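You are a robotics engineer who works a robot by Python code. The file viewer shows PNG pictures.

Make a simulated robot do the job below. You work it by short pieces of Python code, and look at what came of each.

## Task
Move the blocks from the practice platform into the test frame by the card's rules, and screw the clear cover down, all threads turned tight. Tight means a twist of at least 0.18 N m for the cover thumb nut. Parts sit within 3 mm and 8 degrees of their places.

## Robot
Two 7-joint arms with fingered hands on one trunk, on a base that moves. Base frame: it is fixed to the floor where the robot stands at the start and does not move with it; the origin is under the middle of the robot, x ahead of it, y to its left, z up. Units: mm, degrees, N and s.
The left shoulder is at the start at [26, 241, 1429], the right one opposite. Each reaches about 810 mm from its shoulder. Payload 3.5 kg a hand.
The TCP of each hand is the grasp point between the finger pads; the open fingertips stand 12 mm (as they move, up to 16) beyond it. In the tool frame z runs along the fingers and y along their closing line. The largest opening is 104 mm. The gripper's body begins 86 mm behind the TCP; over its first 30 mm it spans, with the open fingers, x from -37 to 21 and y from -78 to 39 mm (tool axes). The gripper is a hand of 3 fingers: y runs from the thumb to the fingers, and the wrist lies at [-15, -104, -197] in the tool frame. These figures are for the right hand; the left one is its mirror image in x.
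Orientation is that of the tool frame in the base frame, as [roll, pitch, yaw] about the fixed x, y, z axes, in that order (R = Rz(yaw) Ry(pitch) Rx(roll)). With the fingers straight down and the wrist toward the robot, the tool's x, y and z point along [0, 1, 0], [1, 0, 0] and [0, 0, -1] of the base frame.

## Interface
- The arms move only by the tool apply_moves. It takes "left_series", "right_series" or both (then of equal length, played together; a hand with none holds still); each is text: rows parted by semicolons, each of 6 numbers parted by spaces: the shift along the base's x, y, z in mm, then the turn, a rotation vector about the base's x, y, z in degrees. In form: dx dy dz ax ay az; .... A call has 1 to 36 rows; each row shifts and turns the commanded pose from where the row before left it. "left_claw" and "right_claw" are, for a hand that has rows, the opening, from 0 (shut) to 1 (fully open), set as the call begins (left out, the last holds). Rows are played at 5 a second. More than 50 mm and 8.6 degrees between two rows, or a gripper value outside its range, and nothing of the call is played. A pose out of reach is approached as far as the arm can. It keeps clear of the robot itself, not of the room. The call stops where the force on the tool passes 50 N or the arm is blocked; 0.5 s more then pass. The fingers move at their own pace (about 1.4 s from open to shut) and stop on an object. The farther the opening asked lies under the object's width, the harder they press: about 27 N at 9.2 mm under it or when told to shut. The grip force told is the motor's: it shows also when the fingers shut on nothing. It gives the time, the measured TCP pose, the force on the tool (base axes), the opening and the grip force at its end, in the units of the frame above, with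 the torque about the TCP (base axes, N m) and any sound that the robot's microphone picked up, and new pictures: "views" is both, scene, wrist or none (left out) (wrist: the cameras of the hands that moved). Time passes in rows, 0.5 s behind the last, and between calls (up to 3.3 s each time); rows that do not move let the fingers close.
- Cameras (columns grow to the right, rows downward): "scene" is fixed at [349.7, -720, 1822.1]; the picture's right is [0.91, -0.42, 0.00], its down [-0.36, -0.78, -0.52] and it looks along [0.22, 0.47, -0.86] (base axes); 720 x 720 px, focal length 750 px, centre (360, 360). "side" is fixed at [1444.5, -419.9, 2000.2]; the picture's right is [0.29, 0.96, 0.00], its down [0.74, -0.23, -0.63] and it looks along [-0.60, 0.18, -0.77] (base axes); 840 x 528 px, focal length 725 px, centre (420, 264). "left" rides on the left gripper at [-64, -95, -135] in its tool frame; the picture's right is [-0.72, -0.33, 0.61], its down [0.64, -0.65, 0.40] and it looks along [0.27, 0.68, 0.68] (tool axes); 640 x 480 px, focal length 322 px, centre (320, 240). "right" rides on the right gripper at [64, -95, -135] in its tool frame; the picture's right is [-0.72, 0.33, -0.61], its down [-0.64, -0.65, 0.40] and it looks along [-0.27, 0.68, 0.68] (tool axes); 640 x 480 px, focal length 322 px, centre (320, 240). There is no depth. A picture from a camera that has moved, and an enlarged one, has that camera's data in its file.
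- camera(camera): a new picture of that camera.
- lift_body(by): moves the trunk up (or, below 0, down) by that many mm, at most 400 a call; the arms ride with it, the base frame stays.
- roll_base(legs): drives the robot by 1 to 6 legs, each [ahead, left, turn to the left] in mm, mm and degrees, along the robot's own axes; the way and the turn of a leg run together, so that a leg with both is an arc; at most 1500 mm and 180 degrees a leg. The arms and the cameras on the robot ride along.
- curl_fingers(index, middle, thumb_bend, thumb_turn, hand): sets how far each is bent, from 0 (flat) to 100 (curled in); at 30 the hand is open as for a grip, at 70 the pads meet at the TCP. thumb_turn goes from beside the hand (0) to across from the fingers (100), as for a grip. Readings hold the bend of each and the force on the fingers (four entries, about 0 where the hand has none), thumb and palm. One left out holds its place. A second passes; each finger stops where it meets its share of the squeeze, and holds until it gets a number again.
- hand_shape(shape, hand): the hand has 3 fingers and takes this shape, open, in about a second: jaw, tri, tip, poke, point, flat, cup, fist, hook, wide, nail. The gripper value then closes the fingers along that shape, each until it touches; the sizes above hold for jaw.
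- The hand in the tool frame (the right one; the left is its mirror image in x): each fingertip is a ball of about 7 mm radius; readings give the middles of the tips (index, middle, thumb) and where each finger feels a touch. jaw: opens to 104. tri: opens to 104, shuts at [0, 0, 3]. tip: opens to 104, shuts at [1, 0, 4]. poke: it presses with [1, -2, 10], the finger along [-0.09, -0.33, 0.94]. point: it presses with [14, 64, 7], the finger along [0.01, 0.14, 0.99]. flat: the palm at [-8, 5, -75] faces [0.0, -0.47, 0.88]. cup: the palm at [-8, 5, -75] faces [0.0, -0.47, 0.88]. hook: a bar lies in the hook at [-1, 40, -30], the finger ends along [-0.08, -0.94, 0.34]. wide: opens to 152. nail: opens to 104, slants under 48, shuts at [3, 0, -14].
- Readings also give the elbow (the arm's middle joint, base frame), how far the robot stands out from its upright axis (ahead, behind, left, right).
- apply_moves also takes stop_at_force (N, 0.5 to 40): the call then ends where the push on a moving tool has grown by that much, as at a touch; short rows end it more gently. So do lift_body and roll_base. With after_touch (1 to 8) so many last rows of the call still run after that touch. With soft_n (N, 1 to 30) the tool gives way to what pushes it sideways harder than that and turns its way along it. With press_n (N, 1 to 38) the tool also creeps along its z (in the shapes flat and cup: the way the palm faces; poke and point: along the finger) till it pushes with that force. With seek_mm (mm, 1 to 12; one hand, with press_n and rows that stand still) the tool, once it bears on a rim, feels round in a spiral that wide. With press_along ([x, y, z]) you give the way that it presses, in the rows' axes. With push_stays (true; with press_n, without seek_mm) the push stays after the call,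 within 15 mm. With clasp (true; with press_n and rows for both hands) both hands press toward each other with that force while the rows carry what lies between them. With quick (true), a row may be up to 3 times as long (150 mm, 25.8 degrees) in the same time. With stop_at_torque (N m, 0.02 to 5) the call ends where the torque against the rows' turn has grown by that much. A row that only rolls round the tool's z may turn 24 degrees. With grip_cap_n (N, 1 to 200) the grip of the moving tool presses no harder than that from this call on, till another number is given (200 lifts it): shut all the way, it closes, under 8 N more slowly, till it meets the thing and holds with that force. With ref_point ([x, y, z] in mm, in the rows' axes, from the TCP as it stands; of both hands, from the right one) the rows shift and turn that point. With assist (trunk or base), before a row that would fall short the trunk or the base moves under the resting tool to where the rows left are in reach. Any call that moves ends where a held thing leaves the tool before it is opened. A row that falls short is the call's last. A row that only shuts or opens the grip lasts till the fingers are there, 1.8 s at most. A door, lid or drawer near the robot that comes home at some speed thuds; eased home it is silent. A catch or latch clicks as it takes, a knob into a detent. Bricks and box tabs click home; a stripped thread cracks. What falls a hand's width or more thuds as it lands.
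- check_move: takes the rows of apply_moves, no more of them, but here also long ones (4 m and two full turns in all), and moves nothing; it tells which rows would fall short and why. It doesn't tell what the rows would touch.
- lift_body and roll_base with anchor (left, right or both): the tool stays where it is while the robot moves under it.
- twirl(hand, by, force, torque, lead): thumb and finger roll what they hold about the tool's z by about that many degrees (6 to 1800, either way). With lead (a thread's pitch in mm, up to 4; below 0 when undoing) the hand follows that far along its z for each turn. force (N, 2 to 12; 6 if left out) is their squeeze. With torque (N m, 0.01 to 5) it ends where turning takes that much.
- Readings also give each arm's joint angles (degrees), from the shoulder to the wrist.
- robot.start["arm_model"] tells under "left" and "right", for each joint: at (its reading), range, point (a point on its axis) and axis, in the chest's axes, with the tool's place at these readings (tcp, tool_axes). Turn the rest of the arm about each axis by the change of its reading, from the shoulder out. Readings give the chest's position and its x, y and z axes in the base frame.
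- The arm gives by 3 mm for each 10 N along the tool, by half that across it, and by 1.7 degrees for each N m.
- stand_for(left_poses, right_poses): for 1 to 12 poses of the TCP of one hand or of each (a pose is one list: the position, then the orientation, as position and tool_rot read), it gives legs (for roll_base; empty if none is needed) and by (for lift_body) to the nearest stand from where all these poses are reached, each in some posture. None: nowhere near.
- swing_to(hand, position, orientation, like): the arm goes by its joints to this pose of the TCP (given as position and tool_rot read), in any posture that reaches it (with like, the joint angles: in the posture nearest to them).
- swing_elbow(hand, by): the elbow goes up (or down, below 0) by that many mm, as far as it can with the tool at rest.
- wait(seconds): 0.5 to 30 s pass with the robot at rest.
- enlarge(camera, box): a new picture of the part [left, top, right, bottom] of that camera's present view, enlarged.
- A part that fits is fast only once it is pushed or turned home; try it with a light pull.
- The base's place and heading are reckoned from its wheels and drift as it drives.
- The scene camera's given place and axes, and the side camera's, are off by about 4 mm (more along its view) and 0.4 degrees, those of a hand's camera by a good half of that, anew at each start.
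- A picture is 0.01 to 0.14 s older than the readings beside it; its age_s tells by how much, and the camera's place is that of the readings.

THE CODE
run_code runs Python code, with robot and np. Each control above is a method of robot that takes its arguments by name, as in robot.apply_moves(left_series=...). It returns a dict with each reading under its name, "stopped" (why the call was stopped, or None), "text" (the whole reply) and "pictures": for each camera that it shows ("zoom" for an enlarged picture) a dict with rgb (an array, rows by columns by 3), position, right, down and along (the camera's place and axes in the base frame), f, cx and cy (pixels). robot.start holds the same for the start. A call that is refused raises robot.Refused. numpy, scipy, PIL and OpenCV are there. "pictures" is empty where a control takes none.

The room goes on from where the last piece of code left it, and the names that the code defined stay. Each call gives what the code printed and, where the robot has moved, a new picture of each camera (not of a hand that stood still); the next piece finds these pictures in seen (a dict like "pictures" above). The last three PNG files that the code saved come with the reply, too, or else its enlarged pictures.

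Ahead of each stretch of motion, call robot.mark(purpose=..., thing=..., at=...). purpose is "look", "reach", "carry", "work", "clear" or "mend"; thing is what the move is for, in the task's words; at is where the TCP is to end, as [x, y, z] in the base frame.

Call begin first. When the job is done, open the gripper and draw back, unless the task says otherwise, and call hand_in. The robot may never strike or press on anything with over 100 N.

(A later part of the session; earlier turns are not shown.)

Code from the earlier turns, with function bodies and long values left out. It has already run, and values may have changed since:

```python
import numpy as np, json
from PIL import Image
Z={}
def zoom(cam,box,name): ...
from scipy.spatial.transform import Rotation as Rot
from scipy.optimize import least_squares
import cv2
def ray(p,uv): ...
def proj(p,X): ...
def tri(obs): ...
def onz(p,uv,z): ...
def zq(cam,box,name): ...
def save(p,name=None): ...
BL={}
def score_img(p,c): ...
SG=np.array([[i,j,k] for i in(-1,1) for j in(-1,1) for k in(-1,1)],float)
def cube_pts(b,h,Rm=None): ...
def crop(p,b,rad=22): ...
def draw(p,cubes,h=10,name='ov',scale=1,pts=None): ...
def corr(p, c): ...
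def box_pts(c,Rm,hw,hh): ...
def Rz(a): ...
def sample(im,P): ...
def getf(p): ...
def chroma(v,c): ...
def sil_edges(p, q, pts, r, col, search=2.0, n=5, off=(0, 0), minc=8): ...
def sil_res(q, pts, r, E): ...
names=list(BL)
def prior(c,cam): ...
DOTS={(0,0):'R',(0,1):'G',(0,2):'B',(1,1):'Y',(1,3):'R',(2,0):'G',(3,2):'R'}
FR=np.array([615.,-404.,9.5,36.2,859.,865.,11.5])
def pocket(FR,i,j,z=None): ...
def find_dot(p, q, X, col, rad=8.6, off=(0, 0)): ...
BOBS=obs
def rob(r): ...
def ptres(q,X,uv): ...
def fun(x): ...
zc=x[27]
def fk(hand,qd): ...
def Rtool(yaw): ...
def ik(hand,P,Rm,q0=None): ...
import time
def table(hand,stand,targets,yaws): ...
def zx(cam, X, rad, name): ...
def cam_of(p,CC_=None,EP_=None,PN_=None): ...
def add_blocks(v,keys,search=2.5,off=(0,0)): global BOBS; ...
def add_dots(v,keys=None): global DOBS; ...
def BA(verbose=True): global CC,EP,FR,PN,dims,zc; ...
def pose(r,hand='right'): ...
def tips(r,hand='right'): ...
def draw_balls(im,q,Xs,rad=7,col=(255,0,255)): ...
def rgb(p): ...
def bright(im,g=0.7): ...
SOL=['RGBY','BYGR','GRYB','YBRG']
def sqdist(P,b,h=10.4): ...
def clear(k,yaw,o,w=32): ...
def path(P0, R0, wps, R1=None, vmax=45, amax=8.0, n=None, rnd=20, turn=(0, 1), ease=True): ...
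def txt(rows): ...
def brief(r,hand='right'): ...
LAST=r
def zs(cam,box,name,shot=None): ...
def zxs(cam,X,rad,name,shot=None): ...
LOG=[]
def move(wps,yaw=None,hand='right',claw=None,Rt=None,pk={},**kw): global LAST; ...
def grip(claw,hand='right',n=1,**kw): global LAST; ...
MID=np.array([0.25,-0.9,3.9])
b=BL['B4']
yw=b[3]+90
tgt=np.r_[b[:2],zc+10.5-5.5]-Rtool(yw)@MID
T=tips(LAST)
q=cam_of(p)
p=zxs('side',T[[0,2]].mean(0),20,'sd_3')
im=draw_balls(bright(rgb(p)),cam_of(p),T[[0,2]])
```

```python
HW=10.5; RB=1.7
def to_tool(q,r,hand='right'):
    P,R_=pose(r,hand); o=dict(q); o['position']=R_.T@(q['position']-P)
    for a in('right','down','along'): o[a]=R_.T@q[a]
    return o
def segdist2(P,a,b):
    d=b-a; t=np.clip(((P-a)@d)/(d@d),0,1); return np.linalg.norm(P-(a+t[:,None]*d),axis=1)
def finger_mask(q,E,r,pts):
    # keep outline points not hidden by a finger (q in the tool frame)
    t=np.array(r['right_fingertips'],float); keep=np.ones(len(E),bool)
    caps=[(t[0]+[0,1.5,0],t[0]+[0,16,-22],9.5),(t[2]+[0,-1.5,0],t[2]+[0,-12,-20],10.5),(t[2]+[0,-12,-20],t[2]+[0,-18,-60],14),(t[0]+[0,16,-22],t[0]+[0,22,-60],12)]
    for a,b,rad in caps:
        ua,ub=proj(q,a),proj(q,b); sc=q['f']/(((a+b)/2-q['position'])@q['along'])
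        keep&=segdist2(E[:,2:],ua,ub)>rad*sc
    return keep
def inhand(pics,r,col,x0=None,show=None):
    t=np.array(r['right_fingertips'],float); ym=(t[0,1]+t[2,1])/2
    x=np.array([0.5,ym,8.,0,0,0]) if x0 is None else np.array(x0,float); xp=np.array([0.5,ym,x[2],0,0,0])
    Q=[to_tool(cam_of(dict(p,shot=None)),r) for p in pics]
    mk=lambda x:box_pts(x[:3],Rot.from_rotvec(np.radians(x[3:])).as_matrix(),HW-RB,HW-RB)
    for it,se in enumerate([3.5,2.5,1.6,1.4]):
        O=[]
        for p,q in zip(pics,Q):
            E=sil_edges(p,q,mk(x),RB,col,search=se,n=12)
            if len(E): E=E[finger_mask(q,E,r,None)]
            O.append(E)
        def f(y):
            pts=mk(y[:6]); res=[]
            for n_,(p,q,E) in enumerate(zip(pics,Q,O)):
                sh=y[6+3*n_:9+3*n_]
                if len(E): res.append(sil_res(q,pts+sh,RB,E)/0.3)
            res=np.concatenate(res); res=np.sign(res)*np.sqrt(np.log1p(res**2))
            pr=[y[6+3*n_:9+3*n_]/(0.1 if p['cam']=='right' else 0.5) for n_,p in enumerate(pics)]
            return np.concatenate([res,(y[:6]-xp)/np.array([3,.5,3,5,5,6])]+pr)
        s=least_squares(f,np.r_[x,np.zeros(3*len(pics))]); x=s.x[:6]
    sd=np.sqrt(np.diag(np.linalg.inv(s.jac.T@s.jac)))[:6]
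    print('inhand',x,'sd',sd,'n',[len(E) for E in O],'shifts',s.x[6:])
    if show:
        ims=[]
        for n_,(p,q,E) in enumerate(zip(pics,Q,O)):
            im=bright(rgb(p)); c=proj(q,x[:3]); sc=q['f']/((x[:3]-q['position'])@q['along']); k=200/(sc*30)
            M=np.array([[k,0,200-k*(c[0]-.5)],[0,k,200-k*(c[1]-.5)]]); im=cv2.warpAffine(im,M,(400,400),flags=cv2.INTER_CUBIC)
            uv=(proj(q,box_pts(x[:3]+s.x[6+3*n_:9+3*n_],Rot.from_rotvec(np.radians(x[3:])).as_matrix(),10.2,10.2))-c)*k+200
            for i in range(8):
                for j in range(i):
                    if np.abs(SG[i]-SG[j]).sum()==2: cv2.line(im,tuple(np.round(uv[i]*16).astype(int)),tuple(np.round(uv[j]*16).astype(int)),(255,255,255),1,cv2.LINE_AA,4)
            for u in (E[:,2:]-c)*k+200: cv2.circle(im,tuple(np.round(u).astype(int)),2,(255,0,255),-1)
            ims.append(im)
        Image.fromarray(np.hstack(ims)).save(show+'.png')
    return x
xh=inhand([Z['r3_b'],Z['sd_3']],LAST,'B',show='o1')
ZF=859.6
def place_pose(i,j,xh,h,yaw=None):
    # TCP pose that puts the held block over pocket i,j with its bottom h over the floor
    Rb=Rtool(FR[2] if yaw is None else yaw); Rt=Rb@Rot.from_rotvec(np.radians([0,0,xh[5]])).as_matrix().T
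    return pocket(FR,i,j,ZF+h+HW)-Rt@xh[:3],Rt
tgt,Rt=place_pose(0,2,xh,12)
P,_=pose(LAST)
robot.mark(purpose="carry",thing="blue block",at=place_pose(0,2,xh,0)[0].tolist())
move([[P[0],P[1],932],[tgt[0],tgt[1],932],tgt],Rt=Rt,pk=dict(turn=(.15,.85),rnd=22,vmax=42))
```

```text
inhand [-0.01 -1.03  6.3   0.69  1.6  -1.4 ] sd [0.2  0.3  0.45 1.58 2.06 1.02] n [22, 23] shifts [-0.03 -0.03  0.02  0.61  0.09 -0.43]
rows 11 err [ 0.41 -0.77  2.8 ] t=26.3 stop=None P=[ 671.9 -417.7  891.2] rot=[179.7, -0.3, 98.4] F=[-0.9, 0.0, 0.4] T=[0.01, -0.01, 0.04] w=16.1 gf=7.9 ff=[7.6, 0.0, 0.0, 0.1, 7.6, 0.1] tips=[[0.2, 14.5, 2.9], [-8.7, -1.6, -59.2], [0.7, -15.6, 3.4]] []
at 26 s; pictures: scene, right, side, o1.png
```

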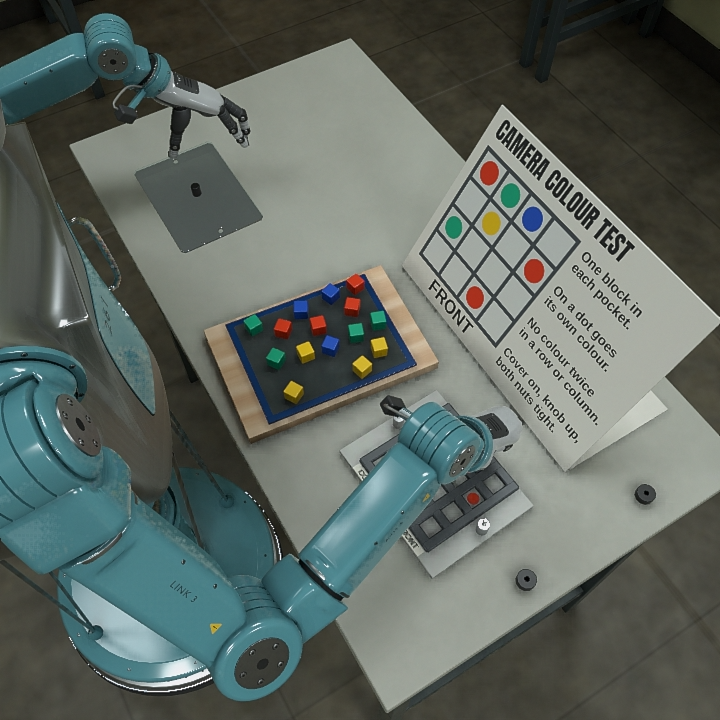

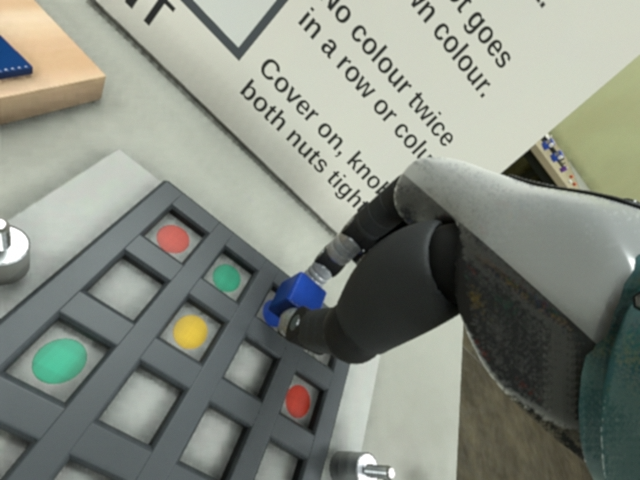

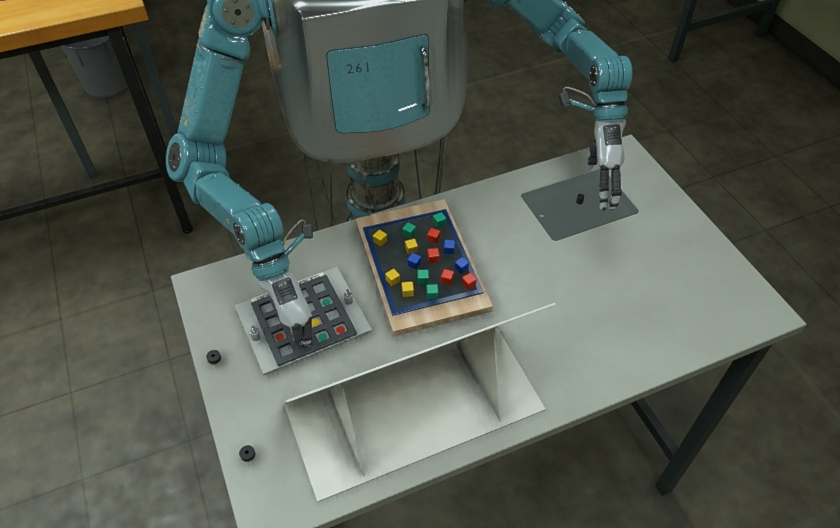

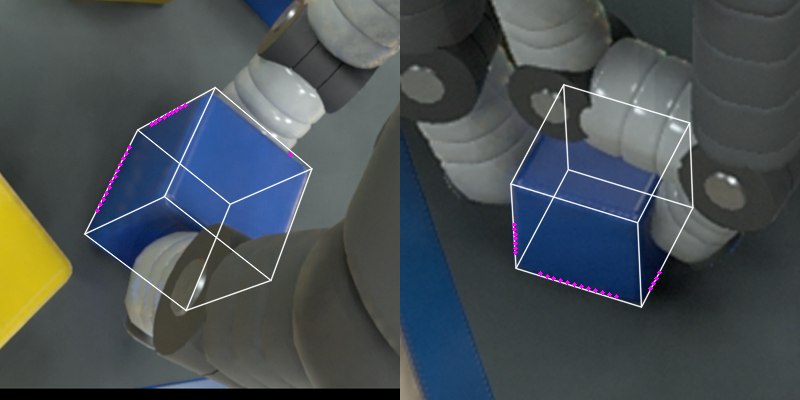

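```python
print(LAST['chest position'],LAST['right_joint angles'],LAST['right_bend'])
zs('right',[20,200,340,440],'r4_f','r4'); p=zs('right',[230,240,360,338],'r4_b','r4')
T=tips(LAST); zxs('side',T[[0,2]].mean(0),20,'sd_4')
xh=inhand([Z['r4_b'],Z['sd_4']],LAST,'B',x0=xh,show='o1')
p=Z['r4_f'];q=cam_of(p)
for (i,j),c in DOTS.items():
    X=pocket(FR,i,j); r_=find_dot(p,q,X,c)
    if r_: print(i,j,onz(q,r_[0],FR[4])-X,round(r_[1],2),round(r_[2],2))
Image.fromarray(bright(rgb(Z['r4_b']))).save('o2.png')
im=bright(rgb(Z['sd_4'])); Image.fromarray(cv2.resize(im[100:400,220:620],None,fx=2.4,fy=2.4,interpolation=cv2.INTER_CUBIC)).save('o3.png')
```

```text
[192.8, -155.0, 1288.4] [19.3, 29.2, -18.1, 101.3, 24.8, -69.0, 14.0] [63.0, 100.0, 63.0, 100.0]
inhand [ 1.06 -0.39  7.67 -1.38 -0.99 -0.65] sd [0.27 0.45 0.88 3.64 1.94 1.88] n [22, 6] shifts [ 0.01  0.01  0.   -0.33  0.    0.03]
0 0 [0.05 0.12 0.  ] 8.32 0.06
0 1 [0.02 0.19 0.  ] 8.19 0.03
0 2 [0.12 0.44 0.  ] 8.42 0.11
1 1 [0.13 0.3  0.  ] 8.29 0.04
1 3 [0.08 0.55 0.  ] 8.27 0.04
2 0 [0.31 0.29 0.  ] 8.32 0.03
at 26 s; pictures: o1.png, o2.png, o3.png
```

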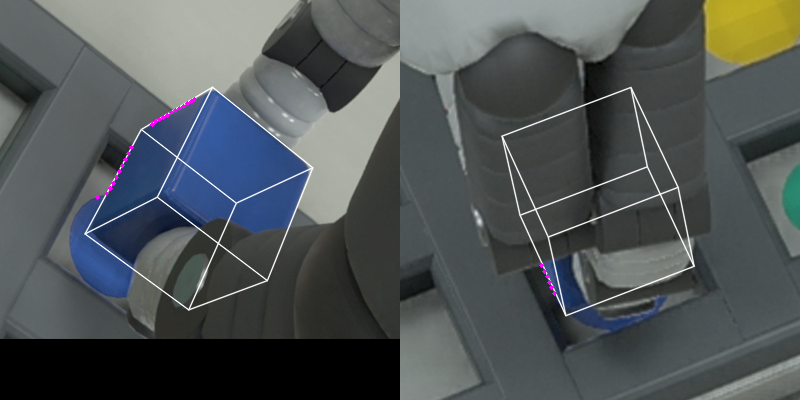

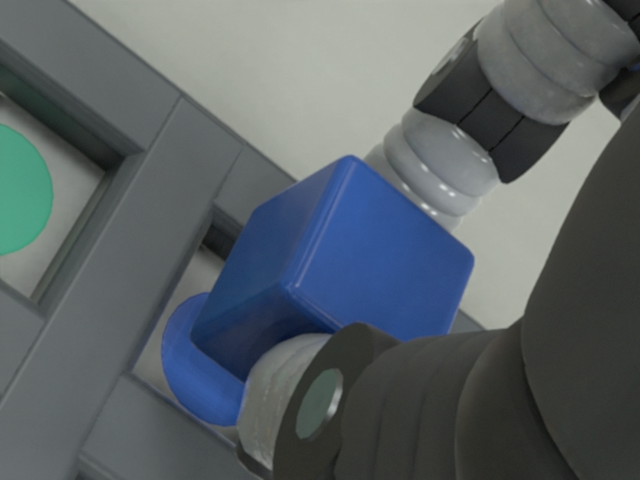

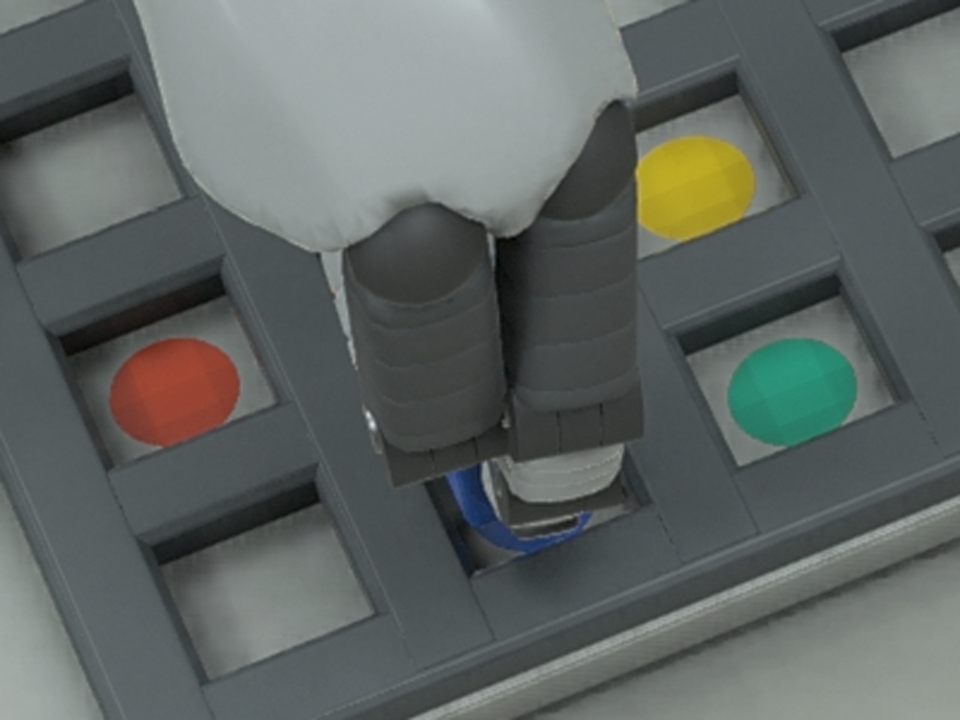

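```python
def finger_mask(q,E,r,pts):
    t=np.array(r['right_fingertips'],float); keep=np.ones(len(E),bool)
    hand=np.linalg.norm(q['position'])<250
    caps=[(t[2]+[0,-2,0],t[2]+[0,-11,-18],9.0),(t[2]+[0,-11,-18],t[2]+[0,-18,-60],13.5)]
    if not hand: caps+=[(t[0]+[0,1.5,0],t[0]+[0,16,-22],9.5),(t[0]+[0,16,-22],t[0]+[0,22,-60],12),(t[0]+[-16,18,-30],t[0]+[-16,22,-70],12)]
    for a,b,rad in caps:
        ua,ub=proj(q,a),proj(q,b); sc=q['f']/(((a+b)/2-q['position'])@q['along'])
        keep&=segdist2(E[:,2:],ua,ub)>rad*sc
    return keep
R4=LAST
xh=inhand([Z['r4_b']],LAST,'B',x0=xh,show='o1')
```

```text
inhand [ 1.16 -0.5   7.19 -0.18 -0.18 -0.16] sd [0.29 0.48 0.65 2.36 1.13 1.43] n [34] shifts [ 0.  0. -0.]
at 26 s; pictures: o1.png
```

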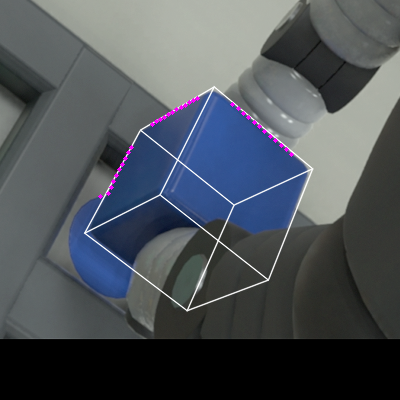

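```python
tgt,Rt=place_pose(0,2,xh,0)
robot.mark(purpose="carry",thing="blue block",at=tgt.tolist())
print(tgt)
move([tgt+[0,0,8],tgt+[0,0,-2]],Rt=Rt,pk=dict(n=5,rnd=2,turn=(0,.4),ease=False),stop_at_force=3)
def blockpos(r,xh): 
    P,R_=pose(r); return P+R_@xh[:3]
print('block vs pocket',Rz(FR[2]).T@(blockpos(LAST,xh)-pocket(FR,0,2,ZF+HW)))
zs('right',[20,200,340,440],'r5_f','r5'); p=zs('right',[230,240,360,338],'r5_b','r5')
xh2=inhand([p],LAST,'B',x0=xh,show='o1')
p=Z['r5_f'];q=cam_of(p)
for (i,j),c in DOTS.items():
    X=pocket(FR,i,j); r_=find_dot(p,q,X,c)
    if r_: print(i,j,onz(q,r_[0],FR[4])-X,round(r_[1],2),round(r_[2],2))
```

```text
[ 671.15 -418.15  877.29]
rows 5 err [-0.85  0.05  3.61] t=27.9 stop=stopped in row 5 (right hand): the force on the tool changed by as much as was asked; the commanded pose now lies on the row's line, as far along as the tool got P=[ 670.3 -418.1  878.9] rot=[179.8, 0.1, 99.2] F=[0.7, 0.0, 0.5] T=[-0.02, 0.0, -0.01] w=16.1 gf=8.1 ff=[8.8, 0.0, 0.0, 0.0, 7.7, 0.0] tips=[[0.2, 14.5, 2.9], [-8.7, -1.6, -59.2], [0.7, -15.6, 3.4]] []
block vs pocket [-0.8   0.18  1.61]
inhand [ 1.99 -0.18  6.97 -2.86 -1.09 -0.39] sd [0.28 0.47 0.63 2.07 1.08 1.16] n [40] shifts [ 0.    0.01 -0.  ]
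0 0 [-0.23  0.77  0.  ] 8.33 0.06
0 1 [-0.23  0.72  0.  ] 8.22 0.03
1 1 [-0.24  0.75  0.  ] 8.36 0.04
1 3 [-0.24  0.74  0.  ] 8.29 0.04
2 0 [-0.27  0.79  0.  ] 8.38 0.02
at 28 s; pictures: scene, right, side, o1.png
```

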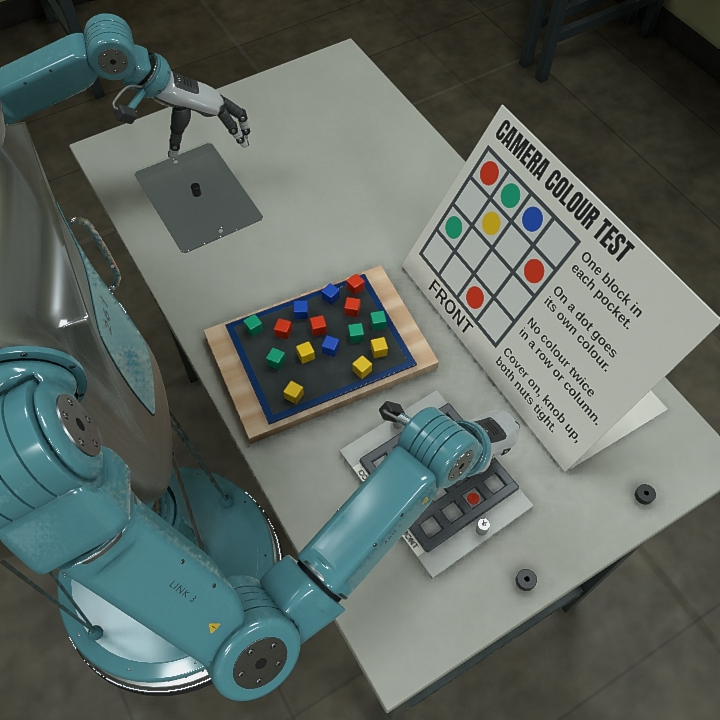

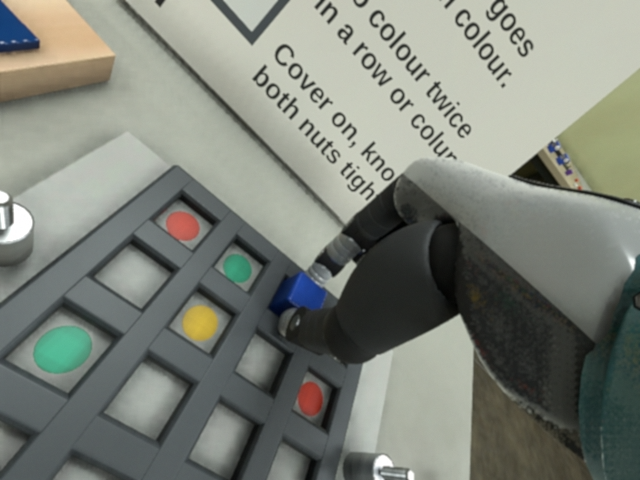

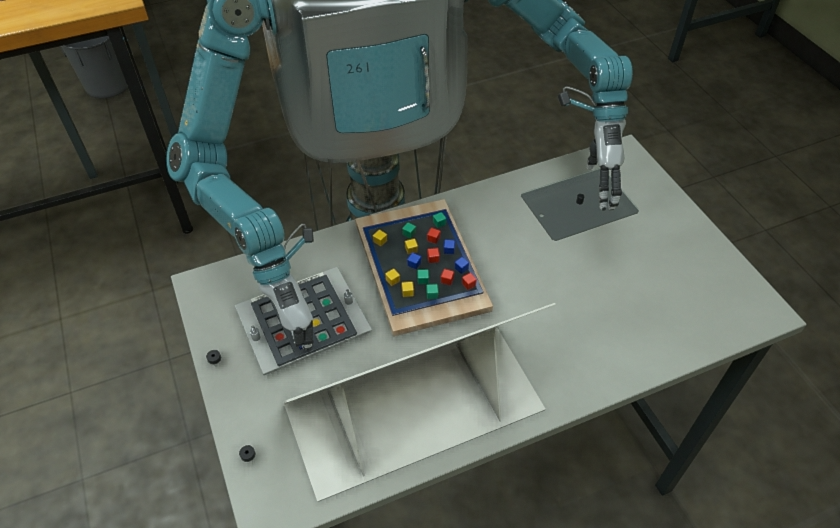

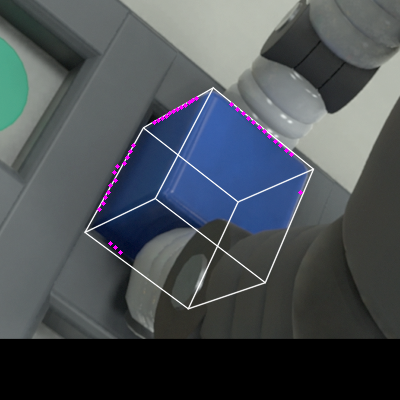

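```python
R3={'right_position':[522.4,-211.4,892.2],'right_tool_rot':[-179.8,0.1,140.7]}
def onplane(q,uv,ax,val):
    o,d=ray(q,uv); return o+d*(val-o[ax])/d[ax]
qh=to_tool(cam_of(dict(Z['r3_b'],shot=None)),R3); qs=to_tool(cam_of(Z['sd_3']),R3)
for xs in (7.5,9):
    print(xs,'idx DIP',onplane(qh,(447,85),0,xs),onplane(qs,np.array([622,395])/2.4+[220,100],0,-xs),'thumb IP',onplane(qh,(340,370),0,xs),onplane(qs,np.array([302,275])/2.4+[220,100],0,-xs))
print('thumb nail low',onplane(qs,np.array([352,402])/2.4+[220,100],0,-3),onplane(qh,(285,430),0,2))
left=[k for k in names if k!='B4']
def options(k):
    o=[]
    for y in BL[k][3]+np.array([-90,0,90,180]):
        lo=-22 if BL[k][1]<-140 else -5
        if lo<=y<=(107 if k=='R2' else 92): o.append((y,{m:clear(k,y,m,30) for m in names if m!=k}))
    return o
OPT={k:options(k) for k in names}
from functools import lru_cache
@lru_cache(None)
def best(rem,fill):
    if not rem: return (0,())
    out=(1e9,())
    for j in range(4):
        i=fill[j]
        if i>3: continue
        for k in rem:
            if k[0]!=SOL[i][j]: continue
            for y,cl in OPT[k]:
                c=min([cl[m] for m in rem if m!=k]+[20])
                if c<5.5: continue
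                f=list(fill); f[j]+=1
                sub=best(tuple(m for m in rem if m!=k),tuple(f))
                cost=sub[0]+max(0,12-c)**2+abs(y-10)*0.2+3*(i-min(fill))
                if cost<out[0]: out=(cost,((k,round(y,1),i,j,round(c,1)),)+sub[1])
    return out
cst,ORDER=best(tuple(left),(0,0,1,0)); print(cst)
for o in ORDER: print(o)
```

```text
7.5 idx DIP [  7.5   22.39 -11.85] [ -7.5   22.21 -13.45] thumb IP [  7.5  -28.46 -18.91] [ -7.5  -25.96 -17.35]
9 idx DIP [  9.    19.07 -15.29] [ -9.    22.91 -15.4 ] thumb IP [  9.   -30.39 -22.16] [ -9.   -25.17 -19.29]
thumb nail low [ -3.   -21.8   12.89] [  2.   -28.27   0.37]
1000000000.0
at 28 s; pictures: none, as the robot has not moved
```

```python
def plan(rem,filled,ycur=10,beam=3000):
    states={(frozenset(rem),frozenset(filled),ycur>50):(0,())}
    for step in range(len(rem)):
        new={}
        for (rm,fl,hi),(c0,seq) in states.items():
            yc=99.6 if hi else 9.6
            for k in rm:
                for y,cl in OPT[k]:
                    c=min([cl[m] for m in rm if m!=k]+[20])
                    if c<3: continue
                    for i in range(4):
                        for j in range(4):
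                            if (i,j) in fl or SOL[i][j]!=k[0]: continue
                            for py,th,ix in((9.6,(i+1,j),(i-1,j)),(99.6,(i,j+1),(i,j-1))):
                                if th in fl: continue
                                fl2=fl|{(i,j)}
                                # every empty pocket must keep one free thumb side; count forced adjacency
                                bad=False;forced=0
                                for a in range(4):
                                    for b_ in range(4):
                                        if (a,b_) in fl2: continue
                                        o1=(a+1,b_) not in fl2; o2=(a,b_+1) not in fl2
                                        if not(o1 or o2): bad=True
                                        elif not((o1 and (a-1,b_) not in fl2) or (o2 and (a,b_-1) not in fl2)): forced+=1
                                if bad: continue
                                cost=c0+max(0,10-c)**2*.5+(abs(y-yc)+abs(y-py))*0.06+(15 if ix in fl else 0)+(2 if py>50 else 0)
                                key=(rm-{k},fl2,py>50)
                                if key not in new or cost<new[key][0]: new[key]=(cost,seq+((k,round(float(y),1),i,j,py,ix in fl,round(float(c),1)),),forced)
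        top=sorted(new.items(),key=lambda kv:kv[1][0]+15*kv[1][2])[:beam]
        states={k:v[:2] for k,v in top}
    return min(states.values())
t0=time.time(); cst,ORDER=plan(left,{(0,2)},beam=500); print(cst,time.time()-t0)
for o in ORDER: print(o)
```

```text
169.22401656942145 1.1052930355072021
('G1', 11.1, 2, 0, 9.6, False, 10.5)
('B1', 67.7, 1, 0, 99.6, False, 5.5)
('R2', 105.6, 0, 0, 99.6, False, 9.4)
('Y1', 91.0, 3, 0, 99.6, False, 8.4)
('B3', 43.4, 2, 3, 9.6, False, 8.1)
('Y2', -10.7, 2, 2, 9.6, False, 4.4)
('Y3', 19.0, 0, 3, 9.6, False, 20.0)
('G4', 39.2, 1, 2, 99.6, False, 6.2)
('R4', 79.6, 1, 3, 99.6, True, 20.0)
('G2', 75.9, 3, 3, 99.6, False, 14.6)
('R1', 47.8, 3, 2, 9.6, True, 20.0)
('G3', -15.9, 0, 1, 9.6, False, 20.0)
('Y4', 34.9, 1, 1, 9.6, True, 20.0)
('R3', 54.1, 2, 1, 9.6, True, 15.6)
('B2', 24.9, 3, 1, 9.6, True, 20.0)
at 28 s; pictures: none, as the robot has not moved
```

```python
CN={'R':'red','G':'green','B':'blue','Y':'yellow'}
PLACED={(0,2):'B4'}
def rows_call(rows,hand='right',claw=None,**kw):
    global LAST
    a={hand+'_series':txt(np.array(rows,float))}
    if claw is not None: a[hand+'_claw']=claw
    LAST=robot.apply_moves(**a,**kw); brief(LAST,hand); return LAST
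def brief(r,hand='right'):
    P,R_=pose(r,hand); e=r[hand+'_tool_rot']; t=r[hand+'_fingertips']
    print(f"t={r['time']} P={P} rot={e} F={r[hand+'_force']} w={r[hand+'_gripper_width']} gf={r[hand+'_finger_force']} ff={r[hand+'_finger forces']} tips={t[0]},{t[2]}",(r['stopped'] or '')[:90],[l for l in r['text'].split('\n') if any(w in l for w in('sound','heard','short','microph'))] or '')
def checked(rows,hand='right'):
    t=robot.check_move(**{hand+'_series':txt(rows)})['text'].split('\n')[0]
    if 'every row' not in t: raise RuntimeError(t)
def release(k,adj=False):
    P,R_=pose(LAST); robot.mark(purpose="clear",thing=CN[k[0]]+" block",at=(P+[0,0,20]).tolist())
    s=-R_[:,1]*(1.2 if adj else 0)
    rows_call([[s[0],s[1],0,0,0,0],[0,0,7,0,0,0],[0,0,13,0,0,0]],claw=0.215 if adj else 0.26)
def grasp_pose(k,yw,d):
    return np.r_[BL[k][:2],zc+HW-d]-Rtool(yw)@np.array([0.45,-0.6,3.4])
def reach(k,yw,d=5.5,claw=0.29):
    tgt=grasp_pose(k,yw,d); P,R_=pose(LAST)
    robot.mark(purpose="reach",thing=CN[k[0]]+" block",at=tgt.tolist())
    wps=[[P[0],P[1],930],[tgt[0],tgt[1],930],[tgt[0],tgt[1],912]]; pk=dict(turn=(.05,.9),rnd=18,vmax=45)
    checked(path(P,R_,wps,Rtool(yw),**pk))
    move(wps,yw,claw=claw,pk=pk)
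    assert LAST['stopped'] is None
def descend(k,yw,d=5.5):
    tgt=grasp_pose(k,yw,d); move([tgt],yw,pk=dict(n=3)); assert LAST['stopped'] is None
release('B4')
k,yw=ORDER[0][0],BL[ORDER[0][0]][3]
reach(k,yw)
zs('right',[60,100,400,400],'r6','r6'); draw(cam_of(Z['r6']),{m:BL[m] for m in left},h=10.3,name='o1')
save(zs('side',[235,275,375,363],'tmp'))
```

```text
t=29.8 P=[ 672.5 -417.4  899. ] rot=[179.8, 0.2, 99.2] F=[-0.5, 0.1, 0.0] w=26.9 gf=0.0 ff=[0.0, 0.1, 0.0, 0.1, 0.1, 0.0] tips=[0.3, 20.7, 3.8],[0.1, -21.4, 3.6]  
Traceback (most recent call last):
  File "code33", line 32, in <module>
    reach(k,yw)
    ~~~~~^^^^^^
  File "code33", line 25, in reach
    checked(path(P,R_,wps,Rtool(yw),**pk))
    ~~~~~~~^^^^^^^^^^^^^^^^^^^^^^^^^^^^^^^
  File "code33", line 14, in checked
    if 'every row' not in t: raise RuntimeError(t)
                             ^^^^^^^^^^^^^^^^^^^^^
RuntimeError: right hand would fall short: row 11, 12 (row 11: the arm would meet the robot's body; short by 20.0 mm and 0.0 degrees; the last pose is in reach with the trunk moved by 50.0 mm; with assist the robot looks for a place from which the rows are in reach)
at 30 s; pictures: scene, right, side
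```

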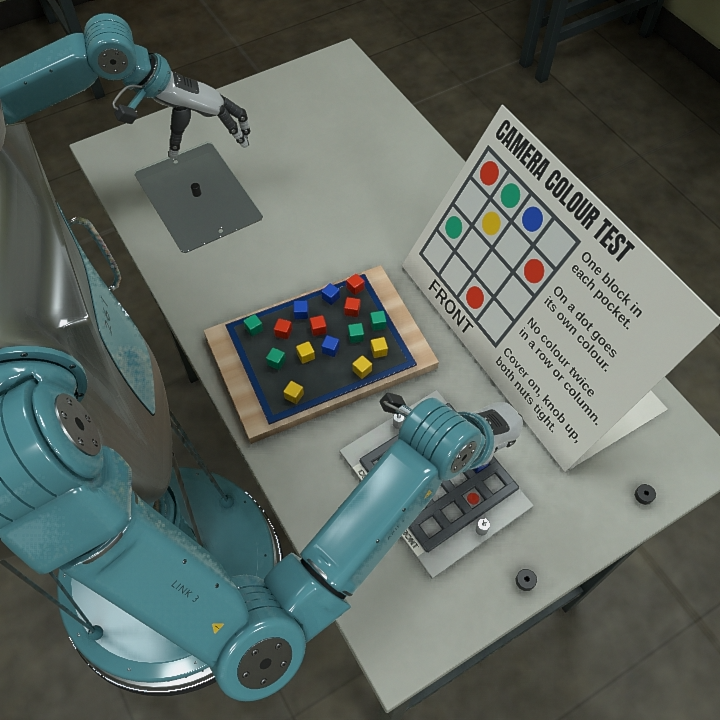

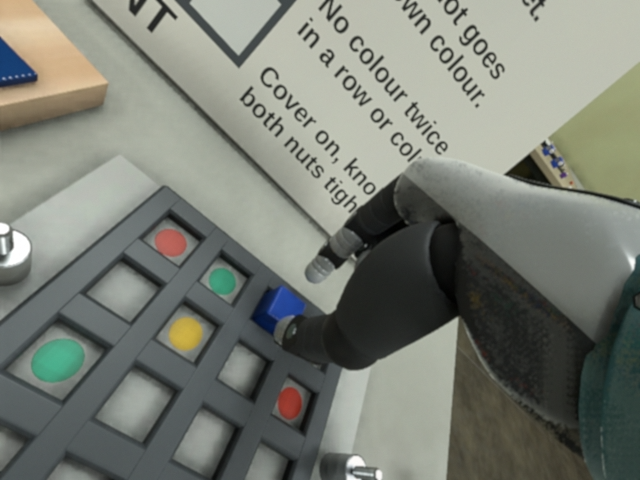

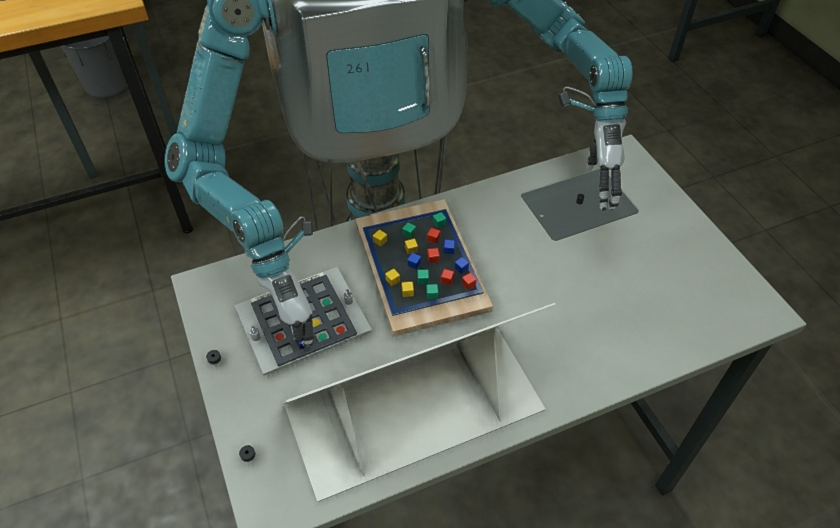

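```python
P,R_=pose(LAST)
def reachable(tgt,yw):
    rv=np.degrees(Rot.from_matrix(Rtool(yw)@R_.T).as_rotvec())
    rows=np.array([[0,0,930-P[2],0,0,0],[tgt[0]-P[0],tgt[1]-P[1],0,*rv],[0,0,tgt[2]-930,0,0,0]])
    return robot.check_move(right_series=txt(rows))['text'].split('\n')[0]
OPT={}
for k in left:
    OPT[k]=[]
    for y in BL[k][3]+np.array([-90,0,90,180]):
        if -25<=y<=112:
            t=reachable(grasp_pose(k,y,5.5),y); ok='every row' in t
            print(k,round(y),'ok' if ok else t[:110])
            if ok: OPT[k].append((y,{m:clear(k,y,m,30) for m in names if m!=k}))
for (i,j) in [(0,0),(0,3),(3,0),(3,3),(1,3)]:
    for y in (9.6,99.6): print(i,j,y,reachable(pocket(FR,i,j,877),y)[:100])
cst,ORDER=plan(left,set(PLACED),beam=3000); print(cst)
for o in ORDER: print(o)
```

```text
G1 11 right hand would fall short: row 2, 3 (row 2: the arm would meet the robot's body; short by 47.0 mm and 0.0 de
G1 101 ok
R1 48 ok
B1 -22 ok
B1 68 ok
B2 25 ok
R2 16 ok
R2 106 ok
R3 54 ok
R4 -10 ok
R4 80 ok
G2 -14 ok
G2 76 ok
G3 -16 ok
G3 74 ok
B3 43 ok
Y1 1 ok
Y1 91 ok
G4 39 ok
Y2 -11 ok
Y2 79 ok
Y3 19 ok
Y3 109 ok
Y4 35 ok
0 0 9.6 every row is in reach
0 0 99.6 every row is in reach
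0 3 9.6 every row is in reach
0 3 99.6 every row is in reach
3 0 9.6 every row is in reach
3 0 99.6 every row is in reach
3 3 9.6 every row is in reach
3 3 99.6 every row is in reach
1 3 9.6 every row is in reach
1 3 99.6 every row is in reach
144.7559435516034
('Y4', 34.9, 2, 2, 9.6, False, 20.0)
('B1', -22.3, 1, 0, 9.6, False, 10.7)
('G4', 39.2, 1, 2, 99.6, False, 6.2)
('G1', 101.1, 2, 0, 99.6, False, 10.4)
('R2', 105.6, 0, 0, 99.6, False, 9.4)
('Y3', 109.0, 3, 0, 99.6, False, 12.9)
('B3', 43.4, 2, 3, 9.6, False, 7.3)
('Y2', -10.7, 0, 3, 9.6, False, 13.9)
('G2', 75.9, 3, 3, 99.6, False, 14.6)
('R4', 79.6, 1, 3, 99.6, True, 12.2)
('R1', 47.8, 3, 2, 9.6, True, 20.0)
('G3', -15.9, 0, 1, 9.6, False, 20.0)
('Y1', 1.0, 1, 1, 9.6, True, 20.0)
('R3', 54.1, 2, 1, 9.6, True, 15.6)
('B2', 24.9, 3, 1, 9.6, True, 20.0)
at 30 s; pictures: scene, side
```

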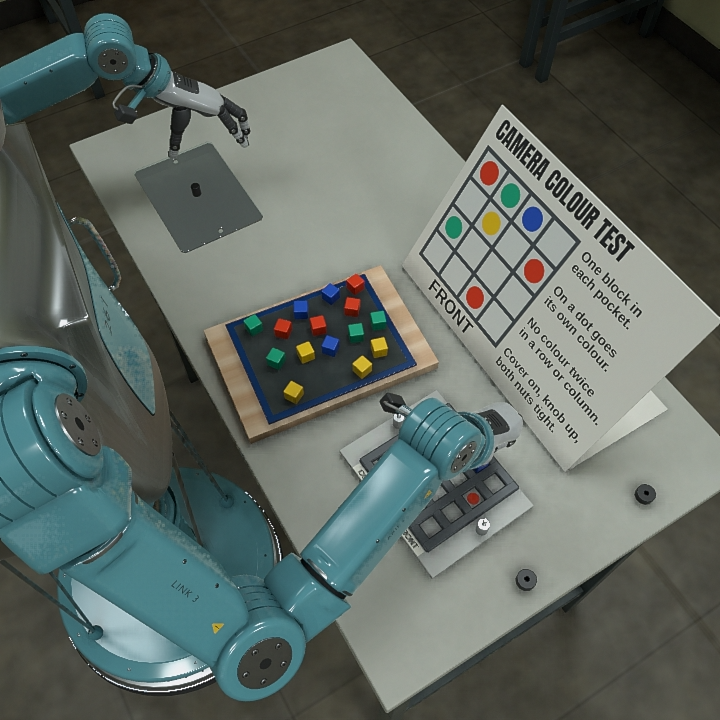

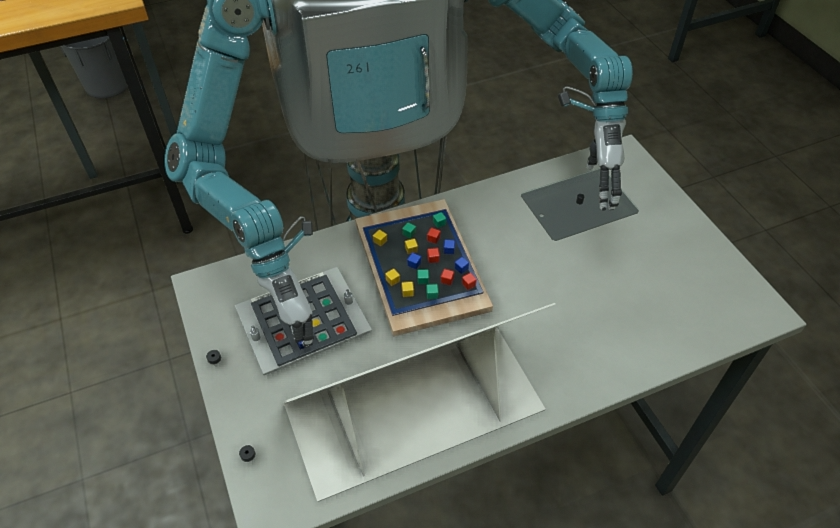

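```python
def carry(k,i,j,py,hov=11):
    global XH
    P,R_=pose(LAST); xh=np.r_[R_.T@(np.r_[BL[k][:2],zc]-P),0,0,0]; print('pick offset',xh[:3])
    assert abs(xh[0]-.45)<2.6 and 5.5<xh[2]<11.5
    xh[1]=-0.5; XH=xh
    robot.mark(purpose="reach",thing=CN[k[0]]+" block",at=P.tolist())
    grip(0.0,grip_cap_n=8)
    assert 14<LAST['right_gripper_width']<19 and LAST['right_finger_force']>5
    tgt,Rt=place_pose(i,j,xh,hov,py); P,R_=pose(LAST)
    robot.mark(purpose="carry",thing=CN[k[0]]+" block",at=place_pose(i,j,xh,0,py)[0].tolist())
    wps=[[P[0],P[1],936],[tgt[0],tgt[1],936],tgt]; pk=dict(turn=(.12,.82),rnd=20,vmax=44)
    checked(path(P,R_,wps,Rt,**pk)); move(wps,Rt=Rt,pk=pk); assert LAST['stopped'] is None
def look_hand(k,show='o1'):
    global XH
    p=zs('right',[230,240,360,338],'hb',None)
    x=inhand([p],LAST,k[0],x0=XH,show=show); return x
def dots_res():
    p=zs('right',[0,120,400,420],'hf',None); q=cam_of(p); o=[]
    for (i,j),c in DOTS.items():
        if (i,j) in PLACED: continue
        X=pocket(FR,i,j); r_=find_dot(p,q,X,c)
        if r_ and r_[2]<.1 and abs(r_[1]-8.25)<.25: o.append((onz(q,r_[0],FR[4])-X)[:2])
    print('dots',np.array(o).round(2).tolist())
def step(n):
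    k,y,i,j,py,adj,c=ORDER[n]; y=BL[k][3]+90*round((y-BL[k][3])/90); return k,y,i,j,FR[2]+(90 if py>50 else 0),adj
k,y,i,j,py,adj=step(0)
reach(k,y); descend(k,y); carry(k,i,j,py)
xv=look_hand(k); dots_res()
```

```text
rows 10 err [-2.31  2.96 -1.1 ] t=32.3 P=[ 476.7 -216.2  910.9] rot=[179.9, 0.1, 125.0] F=[0.2, 0.0, -0.4] w=29.2 gf=0.0 ff=[0.1, 0.0, 0.1, 0.0, 0.1, 0.0] tips=[0.5, 22.2, 4.5],[0.0, -23.1, 2.9]  
rows 3 err [ 1.89 -2.04 -0.25] t=33.4 P=[ 480.9 -221.2  892.7] rot=[-180.0, -0.1, 124.5] F=[-0.5, -0.4, -0.2] w=29.2 gf=0.1 ff=[0.0, 0.0, 0.1, 0.1, 0.0, 0.0] tips=[0.5, 22.2, 4.5],[0.0, -23.1, 2.9]  
pick offset [ 3.18 -1.01  8.16]
Traceback (most recent call last):
  File "code35", line 28, in <module>
    reach(k,y); descend(k,y); carry(k,i,j,py)
                              ~~~~~^^^^^^^^^^
  File "code35", line 5, in carry
    assert abs(xh[0]-.45)<2.6 and 5.5<xh[2]<11.5
           ^^^^^^^^^^^^^^^^^^^^^^^^^^^^^^^^^^^^^
AssertionError
at 33 s; pictures: scene, right, side
```

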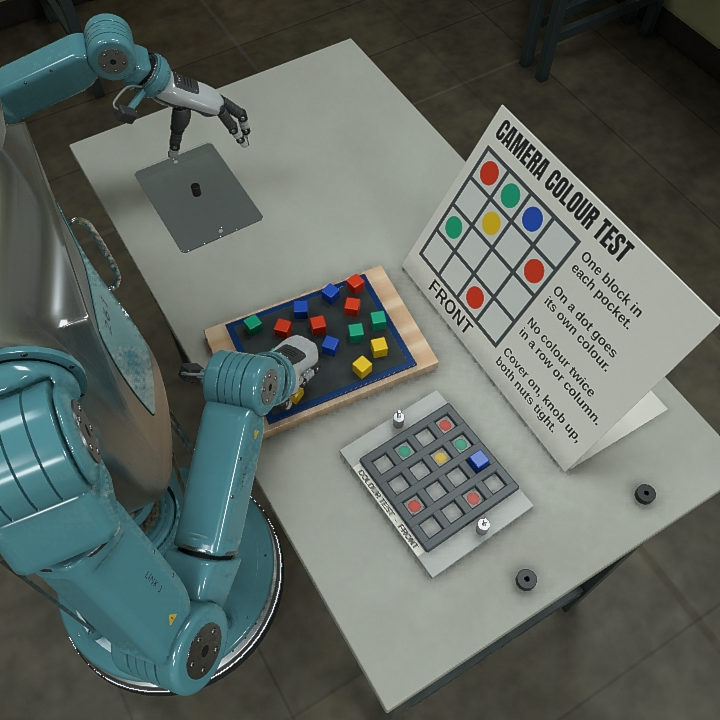

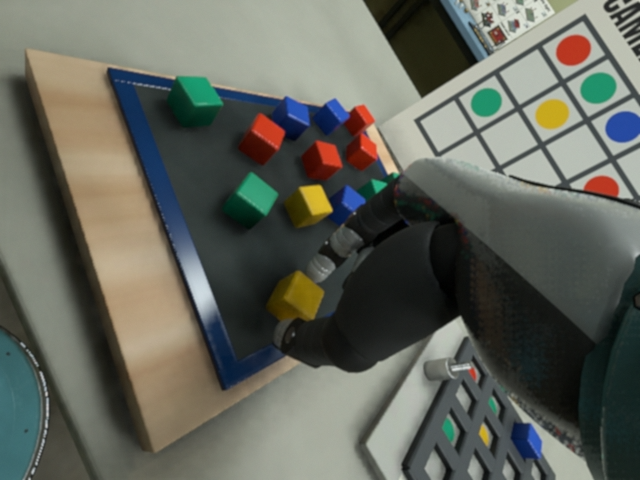

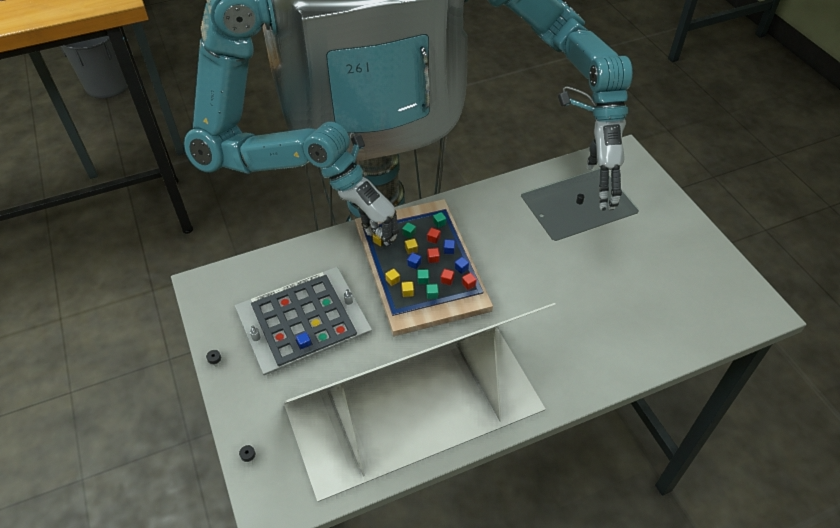

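```python
rc=robot.camera(camera='right'); print([k_ for k_ in rc.keys()]); print(rc['text'][:600])
def campose_res(keys,name='cp'):
    p=zs('right',[140,60,420,350],name,None); q0=cam_of(p); t=np.zeros(3)
    for se in (3.5,1.8):
        q=dict(q0); q['position']=q0['position']+t; O=[]
        for k_ in keys:
            b=BL[k_]; pts=box_pts(np.r_[b[:2],zc],Rz(b[3]),HW-RB,HW-RB); E=sil_edges(p,q,pts,RB,k_[0],search=se)
            if len(E): O.append((pts,E))
        def f(t):
            q=dict(q0); q['position']=q0['position']+t
            return np.concatenate([sil_res(q,pts,RB,E) for pts,E in O])
        t=least_squares(f,t,loss='cauchy',f_scale=.25).x
    return t,p
t,p=campose_res(['G1','R1','G4','Y1','R4','B1','Y4']); print('true minus read',t,p['position'])
P,R_=pose(LAST); print(P+R_@np.array([64,-95,-135]))
for nm in ['r1_frame','r2_a','r4_f','r5_f']: print(Z[nm]['position'])
```

```text
['stopped', 'text', 'taken', 'pictures']
taken
true minus read [-0.43  0.45  0.83] [ 366.5 -221.7 1028.2]
[ 366.49 -222.46 1027.81]
[ 411.4 -414.6 1091.8]
[ 412.5 -243.5 1049. ]
[ 569.  -368.5 1026.6]
[ 567.3 -368.7 1014. ]
at 33 s; pictures: 108_zoom.png
```

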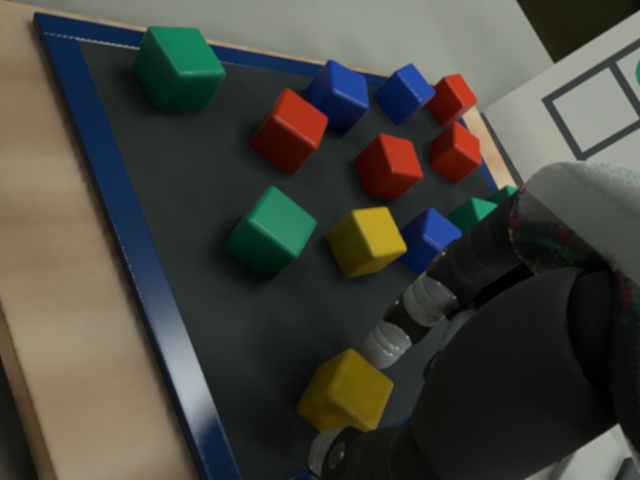

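```python
P,R_=pose(LAST)
CMD={'right':[P-np.array([1.0,0.3,-0.3]),Rot.from_rotvec([0,0,np.radians(.15)]).as_matrix()@R_],'left':list(pose(LAST,'left'))}
ELOG=[]
def advance(hand,rows,r,gain=0.15):
    C,RC=CMD[hand]; P,R_=pose(r,hand)
    for w in rows: C=C+w[:3]; RC=Rot.from_rotvec(np.radians(w[3:])).as_matrix()@RC
    if r['stopped']: C=np.r_[C[:2],P[2]] if np.linalg.norm((C-P)[:2])<3 else P.copy()
    e=P-C; er=Rot.from_matrix(R_@RC.T).as_rotvec()
    ELOG.append((hand,np.sum(rows,0),e,np.degrees(er)))
    if np.abs(rows).sum()>0:
        C=C+gain*e; RC=Rot.from_rotvec(gain*er).as_matrix()@RC
    CMD[hand]=[C,RC]; return e
def start(hand,rho=0.25):
    C,RC=CMD[hand]; P,R_=pose(LAST,hand)
    return C+rho*(P-C),Rot.from_rotvec(rho*Rot.from_matrix(R_@RC.T).as_rotvec()).as_matrix()@RC
def rows_call(rows,hand='right',claw=None,**kw):
    global LAST
    rows=np.array(rows,float); a={hand+'_series':txt(rows)}
    if claw is not None: a[hand+'_claw']=claw
    LAST=robot.apply_moves(**a,**kw); e=advance(hand,rows,LAST); print('e',e,end=' '); brief(LAST,hand); return LAST
def move(wps,yaw=None,hand='right',claw=None,Rt=None,pk={},rho=0.0,check=False,**kw):
    P,R_=start(hand,rho)
    rows=path(P,R_,wps,Rt if Rt is not None else (None if yaw is None else Rtool(yaw)),**pk)
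    if check: checked(rows,hand)
    print('rows',len(rows),end=' '); r=rows_call(rows,hand,claw,**kw); print('    miss',pose(LAST,hand)[0]-np.array(wps[-1])); return r
def reach(k,yw,d=5.5,claw=0.29):
    tgt=grasp_pose(k,yw,d); P,R_=start('right',0)
    robot.mark(purpose="reach",thing=CN[k[0]]+" block",at=tgt.tolist())
    move([[P[0],P[1],932],[tgt[0],tgt[1],932],[tgt[0],tgt[1],912]],yw,claw=claw,pk=dict(turn=(.05,.9),rnd=18,vmax=45),check=True)
    assert LAST['stopped'] is None
def descend(k,yw,d=5.5):
    tgt=grasp_pose(k,yw,d); move([tgt],yw,pk=dict(n=3),rho=.25); assert LAST['stopped'] is None
def carry(k,i,j,py,hov=11,tol=2.8):
    global XH
    P,R_=pose(LAST); xh=np.r_[R_.T@(np.r_[BL[k][:2],zc]-P),0,0,0]; print('pick offset',xh[:3])
    assert abs(xh[0]-.45)<tol and 5.5<xh[2]<11.5
    xh[1]=-0.5; XH=xh
    grip(0.0,grip_cap_n=8)
    assert 14<LAST['right_gripper_width']<19 and LAST['right_finger_force']>5
    tgt,Rt=place_pose(i,j,xh,hov,py); P,R_=start('right',0)
    robot.mark(purpose="carry",thing=CN[k[0]]+" block",at=place_pose(i,j,xh,0,py)[0].tolist())
    move([[P[0],P[1],936],[tgt[0],tgt[1],936],tgt],Rt=Rt,pk=dict(turn=(.12,.82),rnd=20,vmax=44),check=True); assert LAST['stopped'] is None
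carry(k,i,j,py)
xv=look_hand(k); dots_res()
```

```text
pick offset [ 3.18 -1.01  8.16]
t=34.7 P=[ 481.3 -221.6  893.2] rot=[-180.0, -0.1, 124.5] F=[-0.9, -1.0, -1.0] w=18.0 gf=7.9 ff=[7.2, 0.0, 0.1, 0.1, 7.3, 0.1] tips=[1.0, 13.8, 3.1],[0.8, -17.2, 2.7]  
rows 10 e [ 0.01 -0.09  2.64] t=37.1 P=[ 600.3 -432.3  891.9] rot=[-180.0, 0.1, 99.6] F=[0.3, -0.4, 0.2] w=17.6 gf=7.8 ff=[7.4, 0.1, 0.0, 0.1, 7.3, 0.0] tips=[0.1, 13.7, 3.7],[0.8, -17.2, 2.7]  
    miss [ 0.01 -0.09  2.64]
inhand [ 2.68 -1.39  8.05 -3.46 -0.3  -1.14] sd [0.27 0.45 0.67 1.69 1.11 1.12] n [40] shifts [ 0.    0.01 -0.  ]
dots [[-0.38, 0.85], [-0.23, 1.04], [-0.02, 0.79], [0.21, 1.36]]
at 37 s; pictures: scene, right, side, o1.png
```

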